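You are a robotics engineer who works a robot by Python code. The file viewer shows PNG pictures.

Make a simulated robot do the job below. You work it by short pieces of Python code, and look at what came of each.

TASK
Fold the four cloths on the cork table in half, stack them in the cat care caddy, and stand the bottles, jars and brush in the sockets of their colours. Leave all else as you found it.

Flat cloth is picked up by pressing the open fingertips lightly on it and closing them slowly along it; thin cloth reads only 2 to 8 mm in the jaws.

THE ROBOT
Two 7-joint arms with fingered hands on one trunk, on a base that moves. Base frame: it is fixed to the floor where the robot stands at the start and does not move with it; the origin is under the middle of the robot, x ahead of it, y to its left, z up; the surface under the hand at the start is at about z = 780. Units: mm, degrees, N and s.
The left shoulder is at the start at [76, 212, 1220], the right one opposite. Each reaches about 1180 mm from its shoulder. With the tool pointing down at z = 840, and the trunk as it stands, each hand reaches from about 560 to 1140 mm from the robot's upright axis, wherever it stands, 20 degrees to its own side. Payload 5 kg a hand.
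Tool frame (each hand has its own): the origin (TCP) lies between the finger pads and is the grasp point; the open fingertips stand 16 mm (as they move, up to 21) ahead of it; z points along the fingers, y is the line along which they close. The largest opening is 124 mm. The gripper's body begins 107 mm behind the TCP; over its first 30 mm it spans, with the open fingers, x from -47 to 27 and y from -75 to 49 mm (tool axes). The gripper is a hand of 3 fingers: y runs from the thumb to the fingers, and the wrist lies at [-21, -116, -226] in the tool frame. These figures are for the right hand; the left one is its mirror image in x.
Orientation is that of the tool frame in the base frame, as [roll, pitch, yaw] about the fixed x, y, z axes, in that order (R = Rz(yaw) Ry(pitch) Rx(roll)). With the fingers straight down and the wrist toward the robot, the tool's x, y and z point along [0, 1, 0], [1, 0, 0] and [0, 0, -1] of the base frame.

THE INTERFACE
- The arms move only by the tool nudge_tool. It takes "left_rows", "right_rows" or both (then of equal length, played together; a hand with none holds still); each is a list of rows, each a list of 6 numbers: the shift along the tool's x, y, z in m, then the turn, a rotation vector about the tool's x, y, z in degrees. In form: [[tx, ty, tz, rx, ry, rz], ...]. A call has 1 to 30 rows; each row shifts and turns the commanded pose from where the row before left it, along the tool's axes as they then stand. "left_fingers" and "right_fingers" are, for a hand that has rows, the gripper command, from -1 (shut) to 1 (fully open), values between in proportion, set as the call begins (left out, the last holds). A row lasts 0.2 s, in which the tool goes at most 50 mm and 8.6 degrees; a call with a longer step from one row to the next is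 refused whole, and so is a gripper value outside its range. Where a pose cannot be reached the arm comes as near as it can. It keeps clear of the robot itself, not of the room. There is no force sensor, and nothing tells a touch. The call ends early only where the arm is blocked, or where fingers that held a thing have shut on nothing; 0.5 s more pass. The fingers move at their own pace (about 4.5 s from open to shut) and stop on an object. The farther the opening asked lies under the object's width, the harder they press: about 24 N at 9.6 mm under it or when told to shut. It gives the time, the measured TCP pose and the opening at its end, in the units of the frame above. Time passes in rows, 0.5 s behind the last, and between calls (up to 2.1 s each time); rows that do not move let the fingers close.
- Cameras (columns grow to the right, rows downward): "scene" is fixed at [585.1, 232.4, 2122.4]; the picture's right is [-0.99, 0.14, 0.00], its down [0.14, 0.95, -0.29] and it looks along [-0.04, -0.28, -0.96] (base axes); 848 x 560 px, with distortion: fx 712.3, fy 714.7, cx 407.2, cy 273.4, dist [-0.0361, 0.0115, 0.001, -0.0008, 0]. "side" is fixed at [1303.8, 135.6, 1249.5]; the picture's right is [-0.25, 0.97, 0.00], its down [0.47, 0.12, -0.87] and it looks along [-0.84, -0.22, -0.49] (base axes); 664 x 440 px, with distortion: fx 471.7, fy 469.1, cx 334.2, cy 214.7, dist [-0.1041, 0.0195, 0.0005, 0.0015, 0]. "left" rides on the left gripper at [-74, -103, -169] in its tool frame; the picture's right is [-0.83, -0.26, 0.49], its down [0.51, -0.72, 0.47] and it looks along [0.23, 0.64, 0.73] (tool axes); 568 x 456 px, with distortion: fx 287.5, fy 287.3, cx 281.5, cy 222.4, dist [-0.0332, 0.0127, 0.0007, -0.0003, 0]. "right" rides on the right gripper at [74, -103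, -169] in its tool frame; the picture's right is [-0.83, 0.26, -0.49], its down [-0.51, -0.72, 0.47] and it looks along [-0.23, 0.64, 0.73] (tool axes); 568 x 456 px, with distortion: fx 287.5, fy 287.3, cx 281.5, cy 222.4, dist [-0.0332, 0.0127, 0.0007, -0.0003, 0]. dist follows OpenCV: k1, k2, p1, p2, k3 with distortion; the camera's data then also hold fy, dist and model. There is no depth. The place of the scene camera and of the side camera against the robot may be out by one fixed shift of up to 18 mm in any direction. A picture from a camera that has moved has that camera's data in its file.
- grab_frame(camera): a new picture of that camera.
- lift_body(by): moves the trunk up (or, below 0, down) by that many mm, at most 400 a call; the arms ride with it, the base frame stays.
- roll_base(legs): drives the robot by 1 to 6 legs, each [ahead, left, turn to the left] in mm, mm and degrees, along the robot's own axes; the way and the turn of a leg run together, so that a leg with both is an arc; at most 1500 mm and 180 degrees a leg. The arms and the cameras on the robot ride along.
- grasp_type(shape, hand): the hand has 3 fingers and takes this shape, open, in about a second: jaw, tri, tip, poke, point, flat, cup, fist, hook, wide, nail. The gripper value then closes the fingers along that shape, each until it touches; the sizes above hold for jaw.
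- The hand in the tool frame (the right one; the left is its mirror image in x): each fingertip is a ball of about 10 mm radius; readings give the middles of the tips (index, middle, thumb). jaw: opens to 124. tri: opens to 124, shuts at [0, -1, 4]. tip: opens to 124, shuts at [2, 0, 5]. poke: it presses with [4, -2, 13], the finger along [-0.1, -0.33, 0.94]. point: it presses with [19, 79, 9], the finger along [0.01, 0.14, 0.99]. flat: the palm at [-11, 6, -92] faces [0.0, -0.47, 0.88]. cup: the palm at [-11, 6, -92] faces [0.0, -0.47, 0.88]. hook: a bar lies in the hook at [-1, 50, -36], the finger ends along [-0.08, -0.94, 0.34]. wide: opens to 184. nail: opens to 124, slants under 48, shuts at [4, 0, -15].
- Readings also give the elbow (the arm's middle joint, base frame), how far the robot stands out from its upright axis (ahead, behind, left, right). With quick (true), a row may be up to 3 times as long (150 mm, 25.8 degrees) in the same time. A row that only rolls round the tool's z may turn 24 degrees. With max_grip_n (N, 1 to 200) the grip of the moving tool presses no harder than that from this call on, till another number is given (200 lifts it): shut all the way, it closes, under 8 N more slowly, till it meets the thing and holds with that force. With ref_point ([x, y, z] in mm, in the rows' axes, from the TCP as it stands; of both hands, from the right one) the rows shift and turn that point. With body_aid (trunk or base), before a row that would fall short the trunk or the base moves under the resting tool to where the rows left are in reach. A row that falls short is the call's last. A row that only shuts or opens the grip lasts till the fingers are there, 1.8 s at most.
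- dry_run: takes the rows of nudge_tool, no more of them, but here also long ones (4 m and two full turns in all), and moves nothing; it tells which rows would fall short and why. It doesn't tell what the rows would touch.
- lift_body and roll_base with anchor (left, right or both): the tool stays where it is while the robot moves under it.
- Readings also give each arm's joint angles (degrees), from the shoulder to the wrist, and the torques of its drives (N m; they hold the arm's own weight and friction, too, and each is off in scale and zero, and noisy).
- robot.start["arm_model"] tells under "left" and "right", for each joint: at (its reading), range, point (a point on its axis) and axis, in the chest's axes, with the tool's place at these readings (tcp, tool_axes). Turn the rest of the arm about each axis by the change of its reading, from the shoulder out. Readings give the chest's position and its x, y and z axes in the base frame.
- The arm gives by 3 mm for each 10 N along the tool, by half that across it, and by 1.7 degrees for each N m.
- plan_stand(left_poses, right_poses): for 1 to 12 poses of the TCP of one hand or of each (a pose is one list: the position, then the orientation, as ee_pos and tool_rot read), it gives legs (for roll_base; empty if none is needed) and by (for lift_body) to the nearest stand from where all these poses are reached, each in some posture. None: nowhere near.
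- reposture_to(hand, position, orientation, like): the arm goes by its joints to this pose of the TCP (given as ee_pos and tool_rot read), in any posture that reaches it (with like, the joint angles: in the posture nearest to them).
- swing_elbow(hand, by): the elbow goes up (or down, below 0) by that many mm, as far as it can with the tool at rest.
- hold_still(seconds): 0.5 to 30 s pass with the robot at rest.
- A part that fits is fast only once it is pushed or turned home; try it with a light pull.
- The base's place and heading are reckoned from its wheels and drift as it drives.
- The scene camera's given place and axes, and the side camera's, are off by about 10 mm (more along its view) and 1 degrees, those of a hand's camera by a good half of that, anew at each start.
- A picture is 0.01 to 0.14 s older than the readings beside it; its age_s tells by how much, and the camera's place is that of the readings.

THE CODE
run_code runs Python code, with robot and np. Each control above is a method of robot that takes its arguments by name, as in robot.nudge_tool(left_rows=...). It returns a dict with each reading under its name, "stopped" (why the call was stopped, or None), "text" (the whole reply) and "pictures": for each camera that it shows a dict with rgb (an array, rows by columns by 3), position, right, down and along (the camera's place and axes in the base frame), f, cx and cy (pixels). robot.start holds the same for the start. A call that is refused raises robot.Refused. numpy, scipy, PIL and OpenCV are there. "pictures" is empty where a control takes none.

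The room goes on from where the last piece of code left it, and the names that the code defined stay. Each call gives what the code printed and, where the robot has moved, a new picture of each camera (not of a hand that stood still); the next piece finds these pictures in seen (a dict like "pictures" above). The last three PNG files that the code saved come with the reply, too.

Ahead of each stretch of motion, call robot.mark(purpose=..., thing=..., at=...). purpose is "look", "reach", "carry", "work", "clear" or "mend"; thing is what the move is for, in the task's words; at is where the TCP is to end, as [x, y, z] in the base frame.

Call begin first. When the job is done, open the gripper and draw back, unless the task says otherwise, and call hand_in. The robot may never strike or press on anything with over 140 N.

Request:
begin()

```text
The code runs in /workdir/runs/start0.
t: 0.0
left_ee_pos: [722.3, -62.6, 999.6]
left_tool_rot: [-180.0, 0.0, 89.7]
left_opening: 123.9
left_shape: jaw
left_fingertips: [[-8.7, 71.2, 4.2], [15.7, 71.4, 5.2], [0.1, -71.9, 1.7]]
left_joint angles: [101.2, 23.6, -69.2, 109.9, 42.0, -99.1, 72.4]
left_joint torques: [26.16, -5.69, 21.88, 1.93, -1.41, 0.39, 0.7]
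left_elbow: [511.0, 372.1, 1096.7]
right_ee_pos: [453.6, -470.4, 1037.4]
right_tool_rot: [180.0, -0.4, 90.1]
right_opening: 123.9
right_shape: jaw
right_fingertips: [[9.2, 71.7, 4.1], [-15.4, 72.1, 4.6], [0.4, -71.5, 2.4]]
right_joint angles: [41.2, 141.0, -40.8, 139.5, 69.6, -9.8, 57.5]
right_joint torques: [5.99, 25.32, 7.9, -4.59, 0.0, 0.72, 0.17]
right_elbow: [25.2, -530.9, 1574.0]
trunk travel left (down, up): [-415.0, 149.0]
robot x, y, heading: [-0.9, -0.1, 0.0]
stands out: [820.0, 270.0, 460.0, 630.0]
chest position: [58.2, 0.0, 1229.7]
chest axes: [[0.8775, 0.0001, -0.4795], [-0.0001, 1.0, 0.0], [0.4795, 0.0001, 0.8775]]
at 0 s; pictures: scene, right, left, side
```

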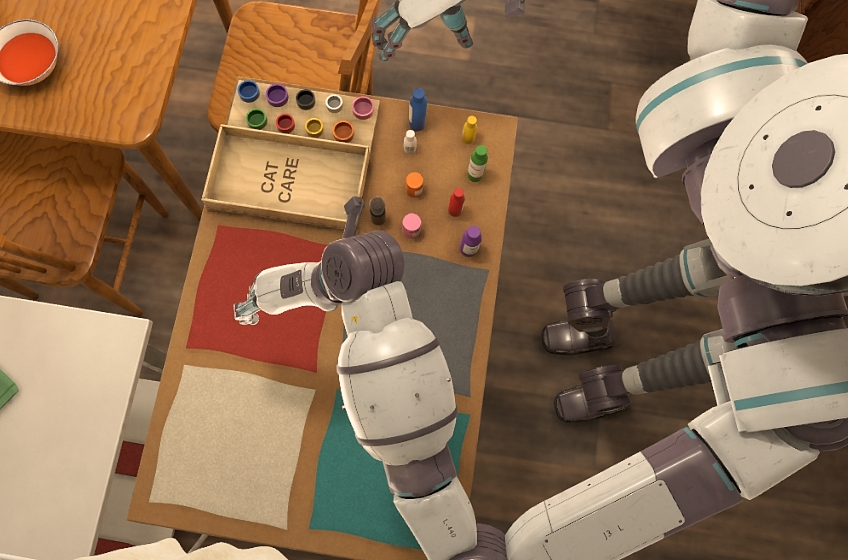

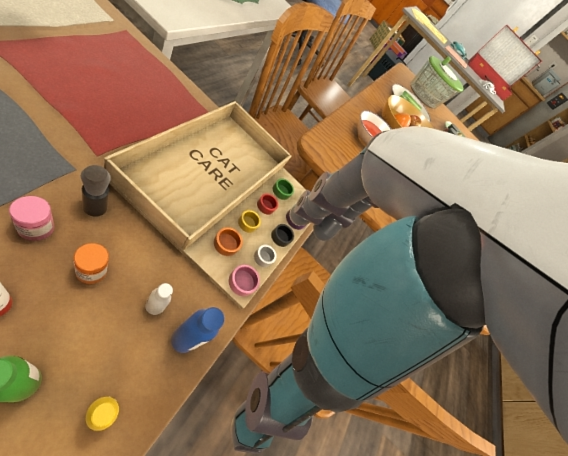

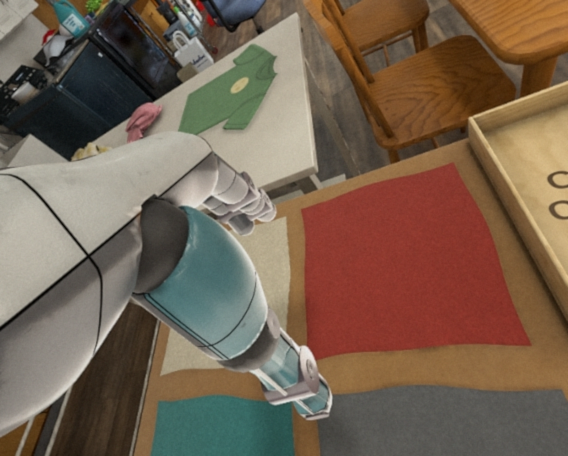

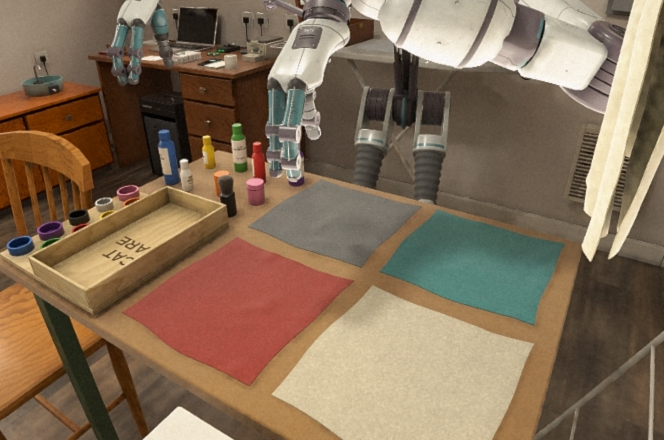

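```python
import cv2, json
from PIL import Image
S=robot.start
print(S.keys())
for k,v in S['pictures'].items():
    print(k,{a:(b if a!='rgb' else b.shape) for a,b in v.items()})
print(S['arm_model'])
def save(img,name,box=None,s=1):
    im=Image.fromarray(img)
    if box: im=im.crop(box)
    im=im.resize((int(im.width*s),int(im.height*s)),Image.LANCZOS); im.save(name)
P0=S['pictures']
save(P0['scene']['rgb'],'a.png',(190,60,530,290),4)
save(P0['right']['rgb'],'b.png',(0,90,340,456),3.5)
save(P0['side']['rgb'],'c.png',(0,100,340,330),4)
```

```text
dict_keys(['stopped', 'text', 't', 'left_ee_pos', 'left_tool_rot', 'left_opening', 'left_shape', 'left_fingertips', 'left_joint angles', 'left_joint torques', 'left_elbow', 'right_ee_pos', 'right_tool_rot', 'right_opening', 'right_shape', 'right_fingertips', 'right_joint angles', 'right_joint torques', 'right_elbow', 'trunk travel left (down, up)', 'robot x, y, heading', 'stands out', 'chest position', 'chest axes', 'pictures', 'arm_model'])
scene {'position': array([ 585.1,  232.4, 2122.4]), 'right': array([-0.9898,  0.1422,  0.    ]), 'down': array([ 0.1362,  0.9483, -0.2866]), 'along': array([-0.0407, -0.2837, -0.9581]), 'f': 712.3, 'cx': 407.2, 'cy': 273.4, 'fy': 714.7, 'dist': array([-0.0361,  0.0115,  0.001 , -0.0008,  0.    ]), 'model': 'radial', 'age_s': 0.041, 'rgb': (560, 848, 3)}
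right {'position': array([ 350.4, -397.9, 1206.8]), 'right': array([ 0.2641, -0.8332,  0.4858]), 'down': array([-0.7199, -0.5055, -0.4757]), 'along': array([ 0.6419, -0.2241, -0.7333]), 'f': 287.5, 'cx': 281.5, 'cy': 222.4, 'fy': 287.3, 'dist': array([-0.0332,  0.0127,  0.0007, -0.0003,  0.    ]), 'model': 'radial', 'age_s': 0.028, 'rgb': (456, 568, 3)}
left {'position': array([ 620.2, -135.9, 1168. ]), 'right': array([-0.2649, -0.8291, -0.4924]), 'down': array([-0.7198,  0.5098, -0.4712]), 'along': array([ 0.6417,  0.2297, -0.7318]), 'f': 287.5, 'cx': 281.5, 'cy': 222.4, 'fy': 287.3, 'dist': array([-0.0332,  0.0127,  0.0007, -0.0003,  0.    ]), 'model': 'radial', 'age_s': 0.049, 'rgb': (456, 568, 3)}
side {'position': array([1303.8,  135.6, 1249.5]), 'right': array([-0.2521,  0.9677,  0.    ]), 'down': array([ 0.4734,  0.1233, -0.8721]), 'along': array([-0.844 , -0.2199, -0.4892]), 'f': 471.7, 'cx': 334.2, 'cy': 214.7, 'fy': 469.1, 'dist': array([-0.1041,  0.0195,  0.0005,  0.0015,  0.    ]), 'model': 'radial', 'age_s': 0.025, 'rgb': (440, 664, 3)}
{'left': {'at': [101.18, 23.58, -69.23, 109.92, 41.97, -99.14, 72.43], 'range': [[-66.0, 170.0], [-23.0, 147.0], [-147.0, 147.0], [2.0, 144.0], [-164.0, 164.0], [-115.0, 115.0], [-172.0, 172.0]], 'point': [[20.0, 127.9, 0.0], [20.0, 211.7, 0.0], [149.0, 269.1, 25.5], [460.8, 372.3, 100.1], [491.2, 242.2, 158.6], [483.3, -40.6, 259.1], [533.4, -40.8, 236.4]], 'axis': [[0.0, -1.0, 0.0], [-0.1939, 0.0, 0.981], [-0.8991, -0.4, -0.1778], [0.3205, -0.3251, -0.8897], [0.026, 0.9419, -0.3348], [-0.395, -0.298, -0.869], [-0.9108, 0.0033, 0.4128]], 'slides': [False, False, False, False, False, False, False], 'tcp': [692.9, -62.6, 116.6], 'tool_axes': [[0.0047, 1.0, 0.0023], [0.8778, -0.0052, 0.479], [0.479, -0.0002, -0.8778]]}, 'right':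 {'at': [41.16, 140.96, -40.79, 139.52, 69.62, -9.77, 57.48], 'range': [[-66.0, 170.0], [-23.0, 147.0], [-147.0, 147.0], [2.0, 144.0], [-164.0, 164.0], [-115.0, 115.0], [-172.0, 172.0]], 'point': [[20.0, -128.0, 0.0], [20.0, -211.7, 0.0], [-53.4, -302.1, 83.9], [-194.4, -531.3, 286.5], [-51.2, -538.7, 259.7], [229.4, -493.8, 162.9], [279.5, -493.4, 140.2]], 'axis': [[0.0, -1.0, 0.0], [-0.7529, 0.0, -0.6581], [-0.5112, -0.6298, 0.5848], [0.1781, 0.5881, 0.789], [0.9347, 0.1496, -0.3224], [0.3504, -0.5403, 0.7651], [0.911, 0.0069, -0.4123]], 'slides': [False, False, False, False, False, False, False], 'tcp': [439.0, -470.6, 20.7], 'tool_axes': [[-0.0049, 1.0, 0.0058], [0.8776, 0.0016, 0.4794], [0.4794, 0.0074, -0.8776]]}}
at 0 s; pictures: a.png, b.png, c.png
```

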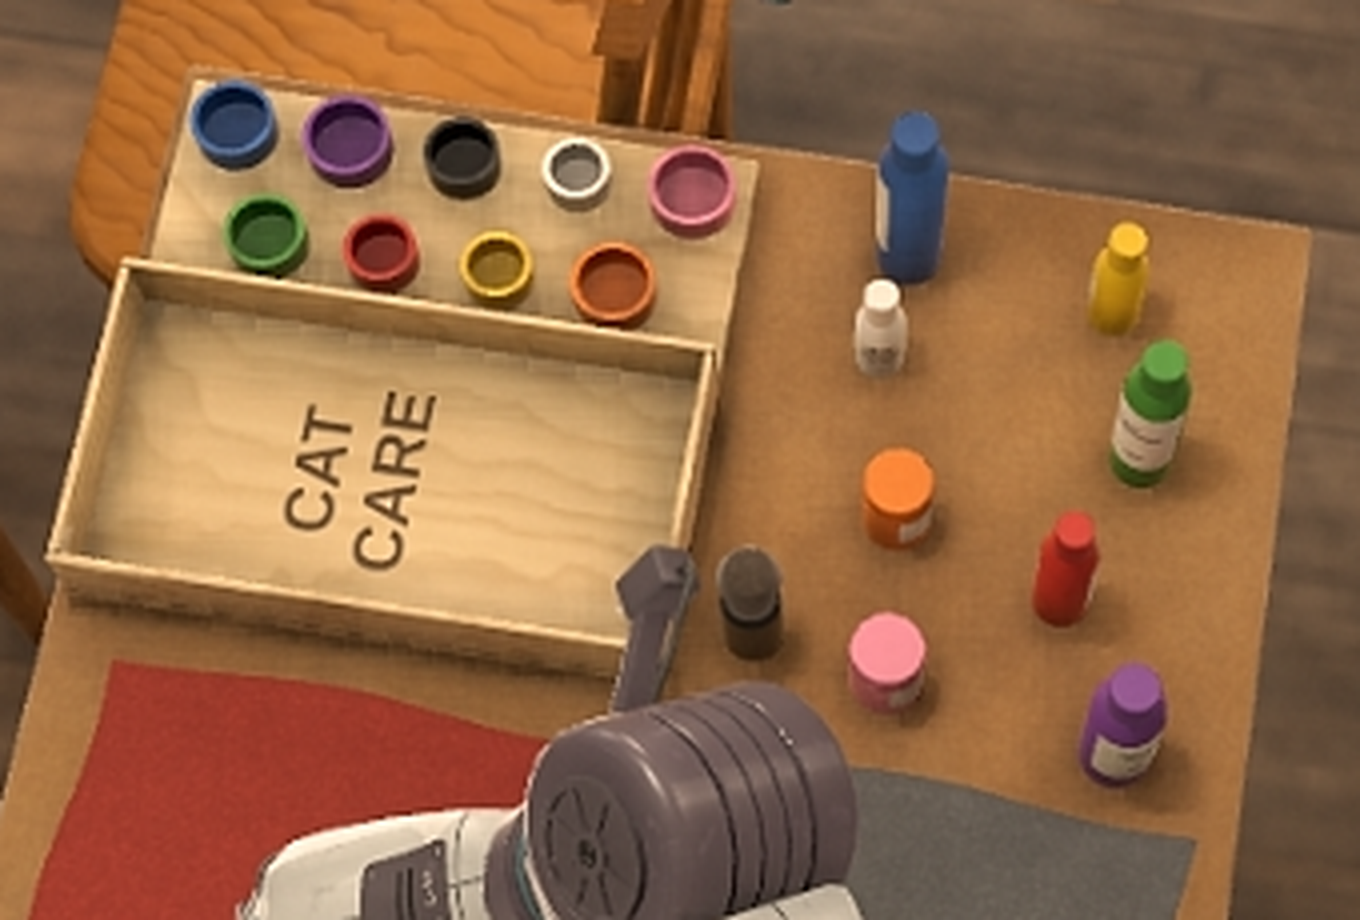

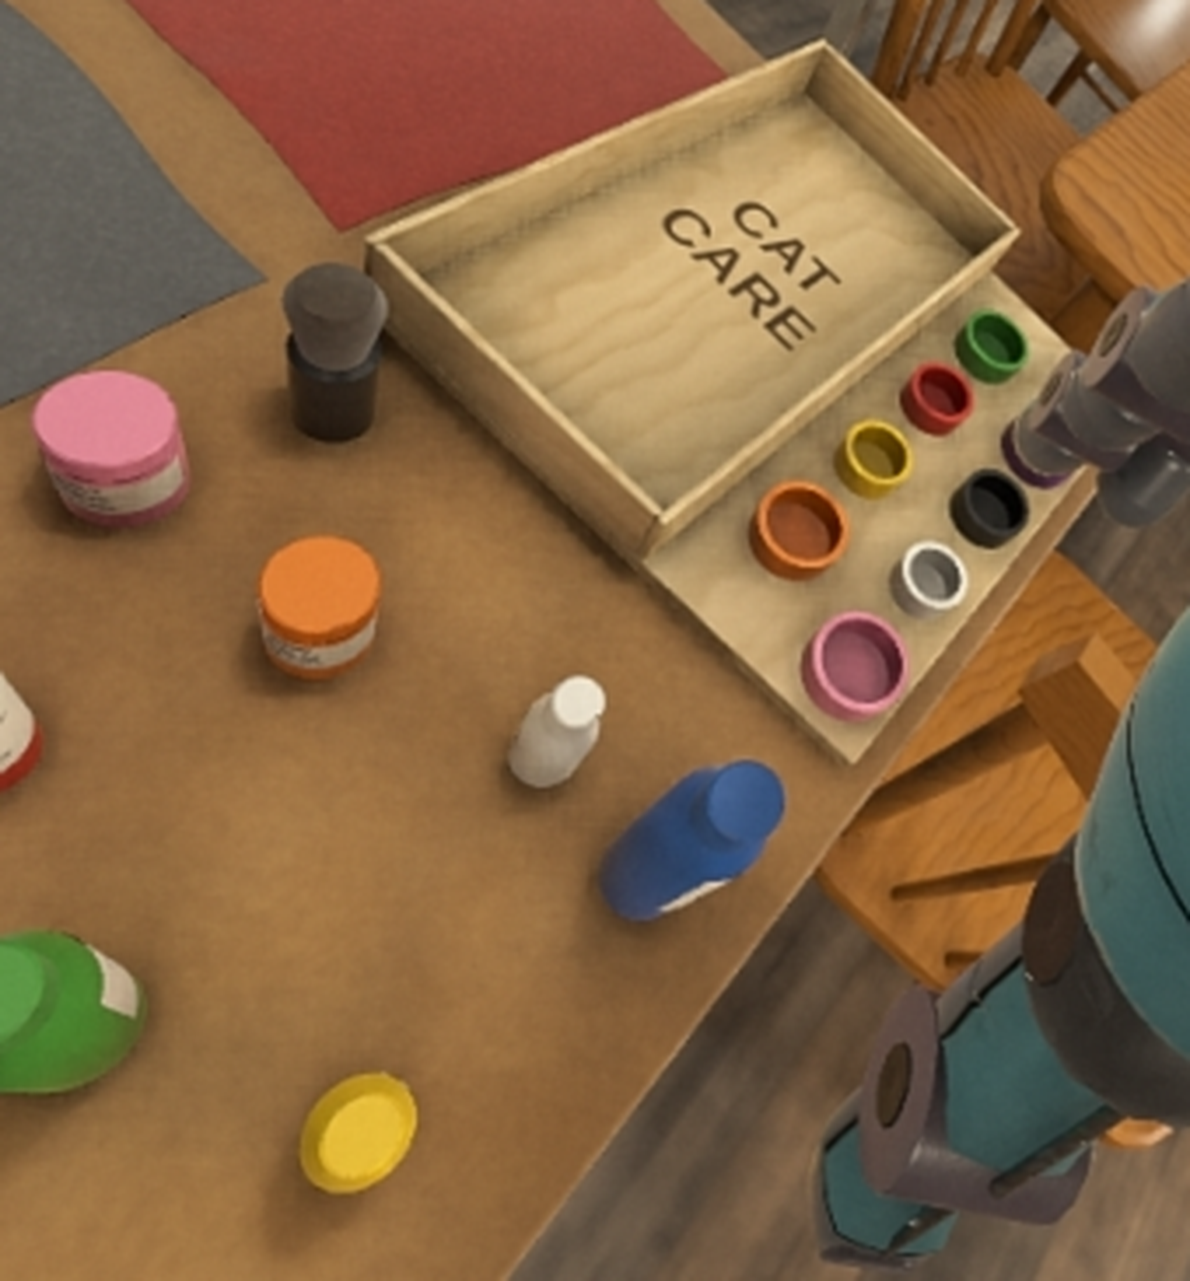

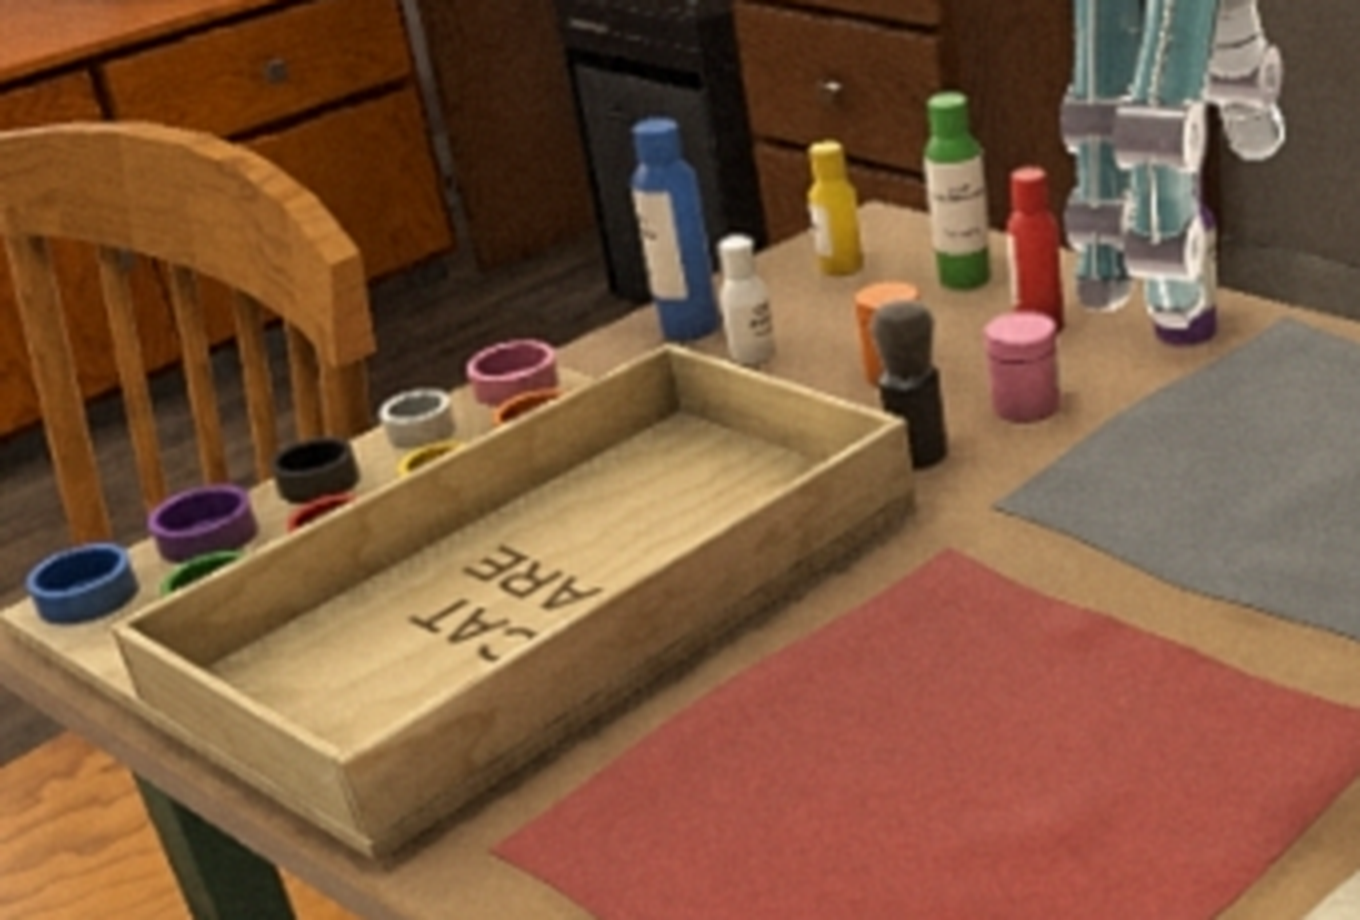

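```python
from scipy.spatial.transform import Rotation as Rot
from scipy.optimize import least_squares
np.set_printoptions(precision=1,suppress=True,linewidth=160)
def camR(c): return np.array([c['right'],c['down'],c['along']])
def Kc(c): return np.array([[c['f'],0,c['cx']],[0,c['fy'],c['cy']],[0,0,1.]])
def ray(c,uv):
    p=cv2.undistortPointsIter(np.array([[uv]],float),Kc(c),np.array(c['dist'],float),None,None,(3,50,1e-9))[0,0]
    d=camR(c).T@np.array([p[0],p[1],1.]); return d/np.linalg.norm(d)
def onz(c,uv,z):
    d=ray(c,uv); return c['position']+d*(z-c['position'][2])/d[2]
def proj(c,P):
    P=np.atleast_2d(np.array(P,float)); q=(P-c['position'])@camR(c).T
    x=q[:,0]/q[:,2]; y=q[:,1]/q[:,2]; k1,k2,p1,p2,k3=c['dist']; r2=x*x+y*y
    g=1+k1*r2+k2*r2*r2+k3*r2**3
    xd=x*g+2*p1*x*y+p2*(r2+2*x*x); yd=y*g+p1*(r2+2*y*y)+2*p2*x*y
    return np.c_[c['f']*xd+c['cx'],c['fy']*yd+c['cy']]
def tri(obs):
    A=np.zeros((3,3));b=np.zeros(3)
    for c,uv in obs:
        d=ray(c,uv);M=np.eye(3)-np.outer(d,d);A+=M;b+=M@c['position']
    return np.linalg.solve(A,b)
from PIL import ImageDraw
def grid(img,name,box,s,step=20,pts=None):
    im=Image.fromarray(img).crop(box); im=im.resize((int(im.width*s),int(im.height*s)),Image.BICUBIC)
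    d=ImageDraw.Draw(im)
    if step:
      for u in range((box[0]//step+1)*step,box[2],step):
        x=(u-box[0]+.5)*s; d.line([x,0,x,8],fill=(255,255,0)); d.text((x+2,8),str(u),fill=(255,255,0))
      for v in range((box[1]//step+1)*step,box[3],step):
        y=(v-box[1]+.5)*s; d.line([0,y,8,y],fill=(255,255,0)); d.text((10,y-5),str(v),fill=(255,255,0))
    if pts is not None:
        for u,v in pts:
            x=(u-box[0]+.5)*s;y=(v-box[1]+.5)*s; d.ellipse([x-1.5,y-1.5,x+1.5,y+1.5],fill=(0,255,255))
    im.save(name)
save(P0['scene']['rgb'],'a.png',(110,200,510,560),3)
save(P0['left']['rgb'],'b.png',(128,56,568,456),3)
save(P0['side']['rgb'],'c.png',(110,140,610,440),2.5)
```

```text
at 0 s; pictures: a.png, b.png, c.png
```

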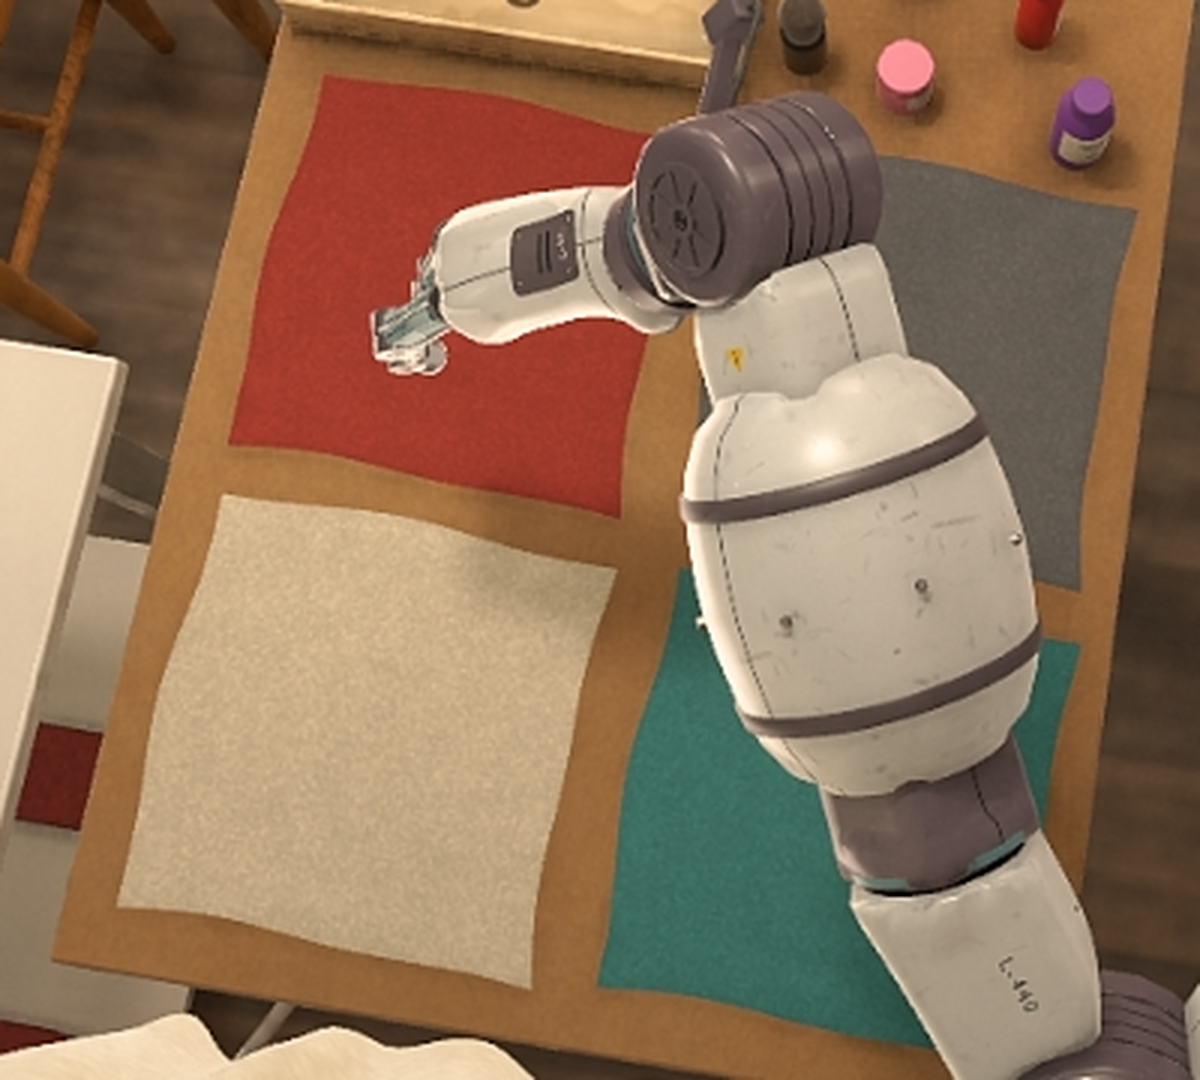

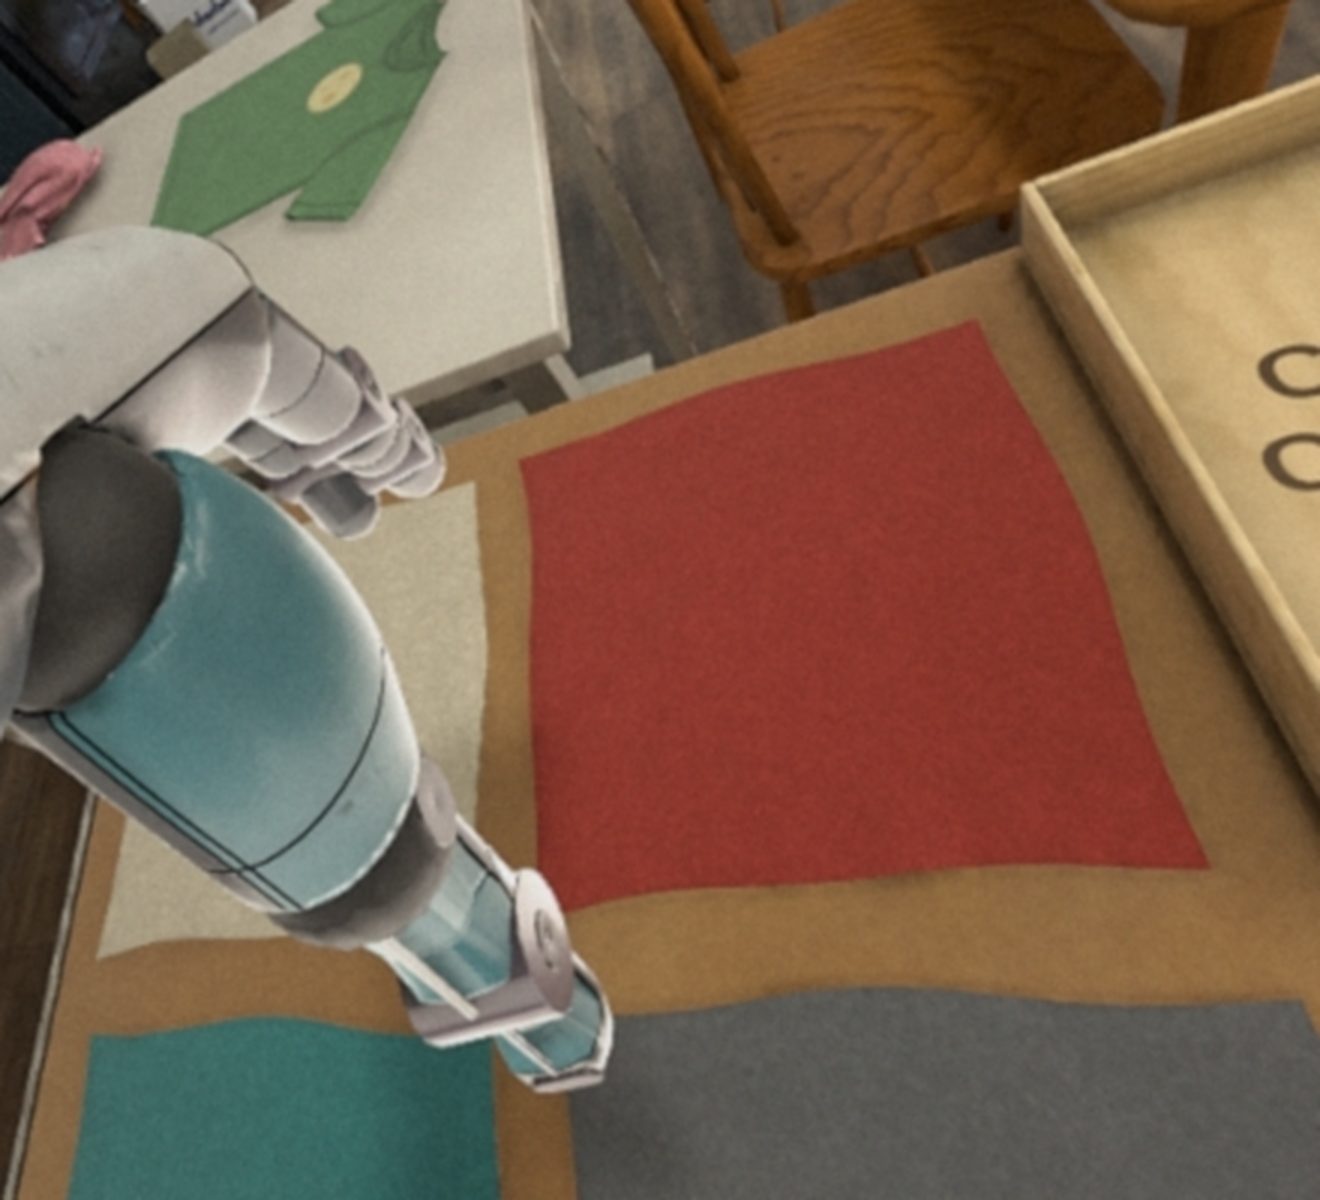

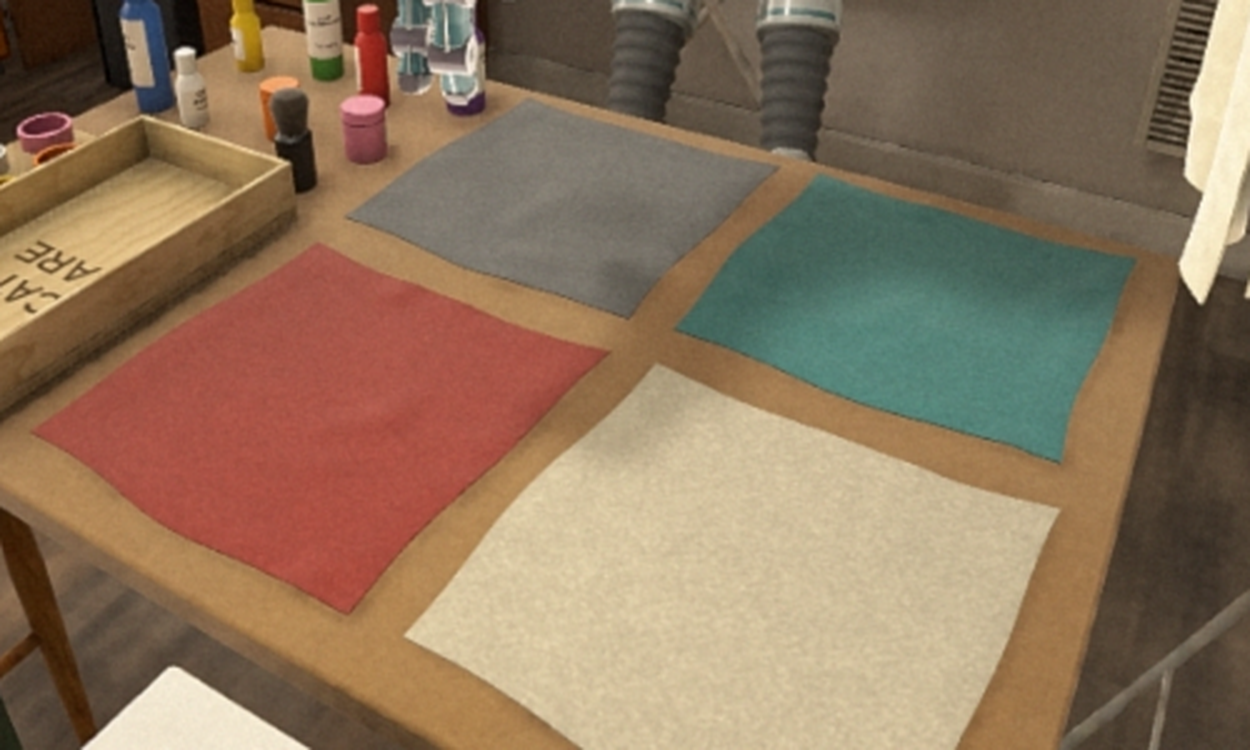

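```python
OBS=[] # (cam key, name, uv)
CAM={k:dict(v) for k,v in P0.items()}
def add(cam,box,s,d):
    for n,(x,y) in d.items(): OBS.append((cam,n,np.array([box[0]+(x+.5)/s-.5,box[1]+(y+.5)/s-.5])))
add('scene',(190,60),4,dict(s_blue=(234,120),s_purple=(347,135),s_black=(462,153),s_white=(577,170),s_pink=(693,187),s_green=(265,231),s_red=(381,248),s_yellow=(496,264),s_orange=(613,282),
 rimFR=(125,258),rimFL=(47,554),rimNR=(718,346),plNR=(757,163),T_NR=(1311,230),c_blue=(915,132),c_yellow=(1128,240),c_white=(882,295),c_green=(1165,360),c_orange=(899,478),c_red=(1075,528),c_pink=(887,645),c_purple=(1135,686),c_black=(748,570)))
add('right',(0,90),3.5,dict(s_green=(994,340),s_red=(940,393),s_yellow=(877,453),s_orange=(802,525),s_black=(992,503),s_white=(933,575),s_pink=(857,660),rimFL=(824,40),rimFR=(1021,232),rimNR=(661,522),rimNL=(366,240),plNR=(851,762),
 c_blue=(746,799),c_white=(579,700),c_yellow=(364,1135),c_orange=(320,585),c_pink=(105,418),c_black=(335,292),K_redNR=(340,232),K_grayFR=(268,279)))
add('side',(0,100),4,dict(s_blue=(80,568),s_purple=(201,508),s_black=(314,457),s_white=(415,405),s_pink=(512,358),rimFR=(112,629),rimFL=(345,765),rimNL=(905,420),rimNR=(670,345),c_blue=(654,124),c_yellow=(826,147),c_green=(948,98),c_red=(1028,173),c_white=(736,241),c_orange=(887,293),c_pink=(1020,324),c_black=(902,308),T_NR=(868,201)))
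add('scene',(110,200),3,dict(K_redFR=(324,75),K_redFL=(228,444),K_redNL=(620,517),K_creamFR=(222,493),K_creamNR=(617,568),K_creamFL=(117,906),K_creamNL=(532,990),K_tealFR=(679,568),K_tealFL=(598,987),K_tealNR=(1080,643),K_grayNR=(1137,210),K_grayNL=(1080,590),T_FL=(52,959)))
add('left',(128,56),3,dict(K_redFR=(977,320),K_redFL=(520,460),K_redNR=(1211,869),K_creamFR=(474,482),K_creamNL=(97,958),K_tealFL=(91,1036),K_grayFR=(1303,999),rimFL=(1024,185)))
add('side',(110,140),2.5,dict(K_redNR=(319,242),K_redFR=(33,432),K_redFL=(349,614),K_redNL=(611,351),K_creamNR=(657,363),K_creamFR=(404,635),K_creamNL=(1060,509),K_tealFR=(674,329),K_tealNR=(818,175),K_tealNL=(1135,259),K_tealFL=(1060,462),K_grayNR=(527,98),K_grayNL=(779,168),K_grayFL=(627,318),K_grayFR=(346,217)))
def adj(c,p):
    c=dict(c); R=Rot.from_rotvec(np.radians(p[3:6])).as_matrix()
    c['position']=c['position']+p[:3]
    for k in('right','down','along'): c[k]=R@c[k]
    return c
def bundle():
    names=sorted({n for _,n,_ in OBS}); cams=list(CAM)
    X0=[]
    for n in names:
        o=[(CAM[c],uv) for c,m,uv in OBS if m==n]
        X0.append(tri(o) if len(o)>1 else onz(*o[0],780))
    X0=np.array(X0)
    def unpack(x): return x[:6*len(cams)].reshape(-1,6),x[6*len(cams):-3].reshape(-1,3),x[-3:]
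    def res(x):
        p,X,zz=unpack(x); C={k:adj(CAM[k],p[i]) for i,k in enumerate(cams)}; r=[]
        for c,n,uv in OBS: r+=list((proj(C[c],X[names.index(n)])[0]-uv)/0.5)
        for i,k in enumerate(cams):
            r+=list(p[i,:3]/(15 if k in('scene','side') else 5))+list(p[i,3:]/(0.8 if k in('scene','side') else .5))
        for i,n in enumerate(names):
            if n[:2]=='K_': r.append((X[i,2]-zz[0]-1.5)/.7)
            elif n[:2]=='T_': r.append((X[i,2]-zz[0])/.7)
            elif n[:2]=='s_': r.append((X[i,2]-zz[1])/.5)
            elif n[:3]=='rim': r.append((X[i,2]-zz[2])/.5)
            else: r.append((X[i,2]-X0[i,2])/300)
        r.append((zz[0]-780)/5)
        return np.array(r)
    s=least_squares(res,np.r_[np.zeros(6*len(cams)),X0.ravel(),780,810,840],loss='soft_l1',f_scale=2)
    p,X,zz=unpack(s.x)
    return {k:adj(CAM[k],p[i]) for i,k in enumerate(cams)},dict(zip(names,X)),dict(zip(cams,p)),zz,res(s.x)[:2*len(OBS)].reshape(-1,2)*.5
C,X,pp,zz,rr=bundle()
print(zz,np.sqrt((rr**2).mean()))
for k in pp: print(k,np.round(pp[k],2).tolist())
for n in X: print(n,X[n])
for o,r in zip(OBS,rr):
    if abs(r).max()>1: print(o[:2],r)
```

```text
[780.8 809.8 830.6] 0.20849903407762735
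scene [7.88, 8.53, -2.83, 0.41, 0.87, 0.16]
right [6.85, -5.19, -5.34, -0.75, 0.54, -0.19]
left [-9.99, 3.37, 4.48, -0.43, 0.05, -0.13]
side [5.19, 4.51, 1.41, 0.02, -0.41, -0.53]
K_creamFL [1034.5  212.6  782.3]
K_creamFR [958.6 -26.8 782.5]
K_creamNL [794.4 293.1 782.2]
K_creamNR [717.8  53.8 782.4]
K_grayFL [674.1  25.7 782.3]
K_grayFR [ 597.2 -212.2  782.5]
K_grayNL [434.7 106.6 782. ]
K_grayNR [ 357.1 -131.6  782.4]
K_redFL [953.5 -57.9 782.5]
K_redFR [ 876.7 -296.1  782.1]
K_redNL [712.6  22.6 782.4]
K_redNR [ 636.  -216.2  782.3]
K_tealFL [754.9 297.2 782.4]
K_tealFR [679.6  58.7 782.5]
K_tealNL [514.  377.1 782.3]
K_tealNR [439.9 138.8 782.1]
T_FL [1074.6  237.5  780.8]
T_NR [ 239.4 -454.2  780.6]
c_black [ 558.7 -267.3  865.2]
c_blue [ 452.5 -463.3  908.4]
c_green [ 351.6 -333.5  898.7]
c_orange [ 478.4 -318.6  832.3]
c_pink [ 496.  -234.1  831. ]
c_purple [ 373.3 -215.   780. ]
c_red [ 404.4 -263.3  877.9]
c_white [ 475.4 -408.9  852.6]
c_yellow [ 350.9 -418.   861.2]
plNR [ 523.7 -522.6  793.3]
rimFL [ 895.  -334.1  830.4]
rimFR [ 847.7 -490.7  830.5]
rimNL [ 606.7 -246.9  830.7]
rimNR [ 559.8 -401.9  830.7]
s_black [ 674.9 -538.8  809.6]
s_blue [ 790.3 -574.4  809.8]
s_green [ 779.  -507.3  809.8]
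s_orange [ 605.8 -455.5  809.7]
s_pink [ 559.1 -503.8  809.9]
s_purple [ 732.5 -557.3  809.9]
s_red [ 721.  -490.2  809.7]
s_white [ 617.3 -522.1  809.8]
s_yellow [ 663.8 -473.1  809.8]
at 0 s; pictures: none, as the robot has not moved
```

```python
d1=(X['rimFL']-X['rimNL']+X['rimFR']-X['rimNR']); d2=X['s_blue']-X['s_pink']
print(np.degrees(np.arctan2(d1[1],d1[0])),np.degrees(np.arctan2(d2[1],d2[0])))
TH=np.radians(-17.0)
U=np.array([np.cos(TH),np.sin(TH),0]);V=np.array([-np.sin(TH),np.cos(TH),0]);Z=np.array([0,0,1.])
T=np.array([U,V,Z])
def uvz(p): return T@np.array(p,float)
def xyz(u,v,z): return u*U+v*V+z*Z
for n in X: print(n,uvz(X[n]))
AM=S['arm_model']
def fk(h,q,ch=None,full=False):
    m=AM[h]; R=np.eye(3); t=np.zeros(3); pts=[];axs=[]
    for i in range(7):
        a=np.array(m['axis'][i]);p=np.array(m['point'][i])
        pts.append(R@p+t);axs.append(R@a)
        Ri=Rot.from_rotvec(a/np.linalg.norm(a)*np.radians(q[i]-m['at'][i])).as_matrix()
        t=t+R@(p-Ri@p);R=R@Ri
    P=R@np.array(m['tcp'])+t; Rt=R@np.array(m['tool_axes']).T
    cp,cR=ch
    if full: return cp+cR@P,cR@Rt,np.array(pts)@cR.T+cp,np.array(axs)@cR.T
    return cp+cR@P,cR@Rt
def chest(r): return np.array(r['chest position']),np.array(r['chest axes']).T
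CH0=chest(S)
for h in('left','right'):
    print(fk(h,S[h+'_joint angles'],CH0,True))
def pose(r,h): return np.array(r[h+'_ee_pos']),Rot.from_euler('xyz',r[h+'_tool_rot'],degrees=True).as_matrix()
def eul(R): return Rot.from_matrix(R).as_euler('xyz',degrees=True).round(1).tolist()
def Rdown(ydir,tilt_to=None,tilt=0):
    # ydir: angle of tool y in table frame (0=+u, 90=+v); fingers lean toward tilt_to by tilt deg
    y=np.cos(np.radians(ydir))*U+np.sin(np.radians(ydir))*V; z=-Z; R=np.c_[np.cross(y,z),y,z]
    if tilt: R=Rot.from_rotvec(np.cross(z,tilt_to)*np.radians(tilt)).as_matrix()@R
    return R
for h in('left','right'):
  for nm,(u,v) in dict(grayN=(412,108),grayF=(602,108),redN=(704,112),redF=(894,112),tealN=(410,392),tealF=(600,392),creamN=(700,396),creamF=(890,396),cadN=(710,-170),cadF=(900,-170)).items():
    R=Rdown(-90 if h=='left' else 90)
    r=robot.plan_stand(**{h+'_poses':[list(xyz(u,v,797))+eul(R)]})
    print(h,nm,{k:v for k,v in r.items() if k in('legs','by')})
print(r['text'])
```

```text
-16.989706211937094 -16.985572756461334
K_creamFL [927.1 505.7 782.3]
K_creamFR [924.5 254.6 782.5]
K_creamNL [674.  512.6 782.2]
K_creamNR [670.7 261.3 782.4]
K_grayFL [637.1 221.7 782.3]
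K_grayFR [633.2 -28.3 782.5]
K_grayNL [384.6 229.  782. ]
K_grayNR [380.  -21.4 782.4]
K_redFL [928.8 223.4 782.5]
K_redFR [925.  -26.9 782.1]
K_redNL [674.9 230.  782.4]
K_redNR [671.5 -20.8 782.3]
K_tealFL [635.1 504.9 782.4]
K_tealFR [632.7 254.8 782.5]
K_tealNL [381.3 510.9 782.3]
K_tealNR [380.1 261.3 782.1]
T_FL [958.2 541.3 780.8]
T_NR [ 361.7 -364.3  780.6]
c_black [612.5 -92.3 865.2]
c_blue [ 568.2 -310.8  908.4]
c_green [ 433.7 -216.1  898.7]
c_orange [ 550.6 -164.8  832.3]
c_pink [542.8 -78.9 831. ]
c_purple [419.9 -96.5 780. ]
c_red [ 463.7 -133.5  877.9]
c_white [ 574.2 -252.1  852.6]
c_yellow [ 457.8 -297.1  861.2]
plNR [ 653.6 -346.7  793.3]
rimFL [953.6 -57.9 830.4]
rimFR [ 954.1 -221.4  830.5]
rimNL [652.3 -58.7 830.7]
rimNR [ 652.9 -220.7  830.7]
s_black [ 803.  -318.   809.6]
s_blue [ 923.7 -318.2  809.8]
s_green [ 893.3 -257.4  809.8]
s_orange [ 712.5 -258.5  809.7]
s_pink [ 681.9 -318.3  809.9]
s_purple [ 863.5 -318.8  809.9]
s_red [ 832.8 -257.9  809.7]
s_white [ 743.  -318.8  809.8]
s_yellow [ 773.1 -258.3  809.8]
(array([ 722.4,  -62.4, 1000.2]), array([[ 0.,  1., -0.],
       [ 1., -0., -0.],
       [-0., -0., -1.]]), array([[  75.7,  127.9, 1220.1],
       [  75.7,  211.7, 1220.1],
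       [ 201.1,  269.2, 1180.7],
       [ 510.5,  372.5, 1096.8],
       [ 565.3,  242.5, 1133.6],
       [ 606.8,  -40.2, 1225.7],
       [ 639.9,  -40.5, 1181.7]]), array([[ 0. , -1. ,  0. ],
       [ 0.3,  0. ,  1. ],
       [-0.9, -0.4,  0.3],
       [-0.1, -0.3, -0.9],
       [-0.1,  0.9, -0.3],
       [-0.8, -0.3, -0.6],
       [-0.6,  0. ,  0.8]]))
(array([ 453.5, -471.1, 1037.8]), array([[-0.,  1.,  0.],
       [ 1.,  0.,  0.],
       [ 0.,  0., -1.]]), array([[  75.8, -128. , 1220.1],
       [  75.8, -211.7, 1220.1],
       [  51.5, -302. , 1329. ],
       [  24.7, -531. , 1574.5],
       [ 137.6, -538.6, 1482.4],
       [ 337.6, -493.9, 1263. ],
       [ 370.7, -493.6, 1219.1]]), array([[ 0. , -1. ,  0. ],
       [-1. , -0. , -0.2],
       [-0.2, -0.6,  0.8],
       [ 0.5,  0.6,  0.6],
       [ 0.7,  0.1, -0.7],
       [ 0.7, -0.5,  0.5],
       [ 0.6,  0. , -0.8]]))
left grayN {'legs': [], 'by': 0.0}
left grayF {'legs': [], 'by': 0.0}
left redN {'legs': [], 'by': 0.0}
left redF {'legs': [[150.0, -75.0, 0.0]], 'by': -100.0}
left tealN {'legs': [], 'by': 0.0}
left tealF {'legs': [], 'by': 0.0}
left creamN {'legs': [[75.0, 0.0, 0.0]], 'by': 0.0}
left creamF {'legs': [[225.0, 0.0, 0.0]], 'by': -100.0}
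left cadN {'legs': [[75.0, 0.0, 0.0]], 'by': 0.0}
left cadF {'legs': [[150.0, -150.0, 0.0]], 'by': -100.0}
right grayN {'legs': [], 'by': 0.0}
right grayF {'legs': [], 'by': 0.0}
right redN {'legs': [], 'by': 0.0}
right redF {'legs': [[75.0, 0.0, 0.0]], 'by': -100.0}
right tealN {'legs': [], 'by': 0.0}
right tealF {'legs': [], 'by': 0.0}
right creamN {'legs': [[75.0, 0.0, 0.0]], 'by': 0.0}
right creamF {'legs': [[150.0, 75.0, 0.0]], 'by': -100.0}
right cadN {'legs': [], 'by': 0.0}
right cadF {'legs': [[75.0, -75.0, 0.0]], 'by': 0.0}
legs: [[75.0, -75.0, 0.0]]
by: 0.0
at 0 s; pictures: scene, side
```

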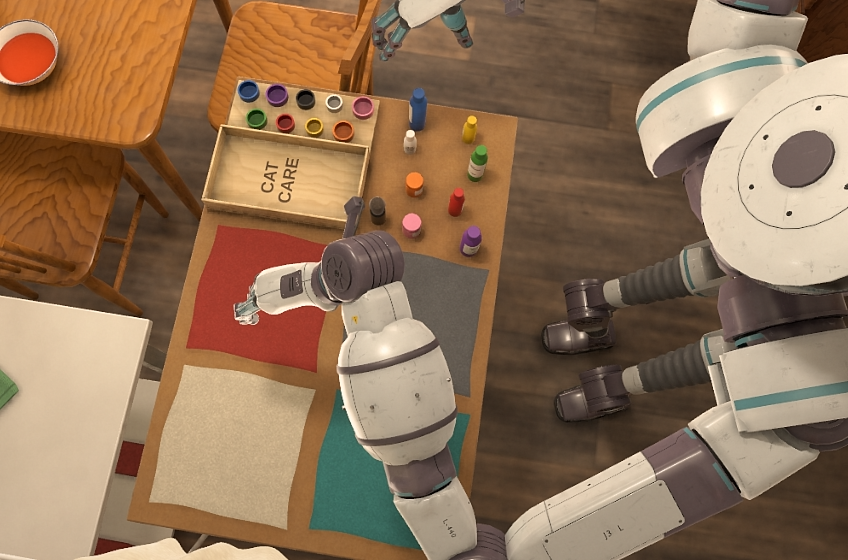

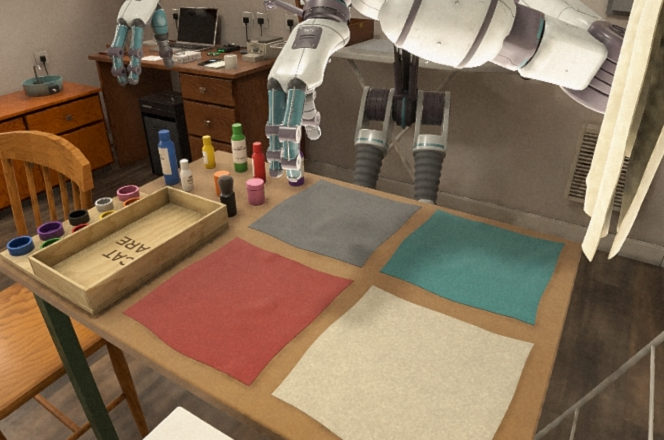

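```python
sc=C['scene'];sd=C['side']
for nm,uv,z in [('footR',(543,337),60),('footL',(555,405),60),('wheelR',(585,300),120),('wheelL',(600,385),120)]:
    print(nm,onz(sc,uv,z))
# overlay a height ladder for chair back
save(P0['scene']['rgb'],'a.png',(500,180,848,480),3)
save(P0['side']['rgb'],'b.png',(320,0,664,300),3)
save(P0['scene']['rgb'],'c.png',(190,0,530,140),4)
```

```text
footR [ 105.8 -106.8   60. ]
footL [109.3  92.7  60. ]
wheelR [ -23. -187.  120.]
wheelL [-14.1  60.3 120. ]
at 0 s; pictures: a.png, b.png, c.png
```

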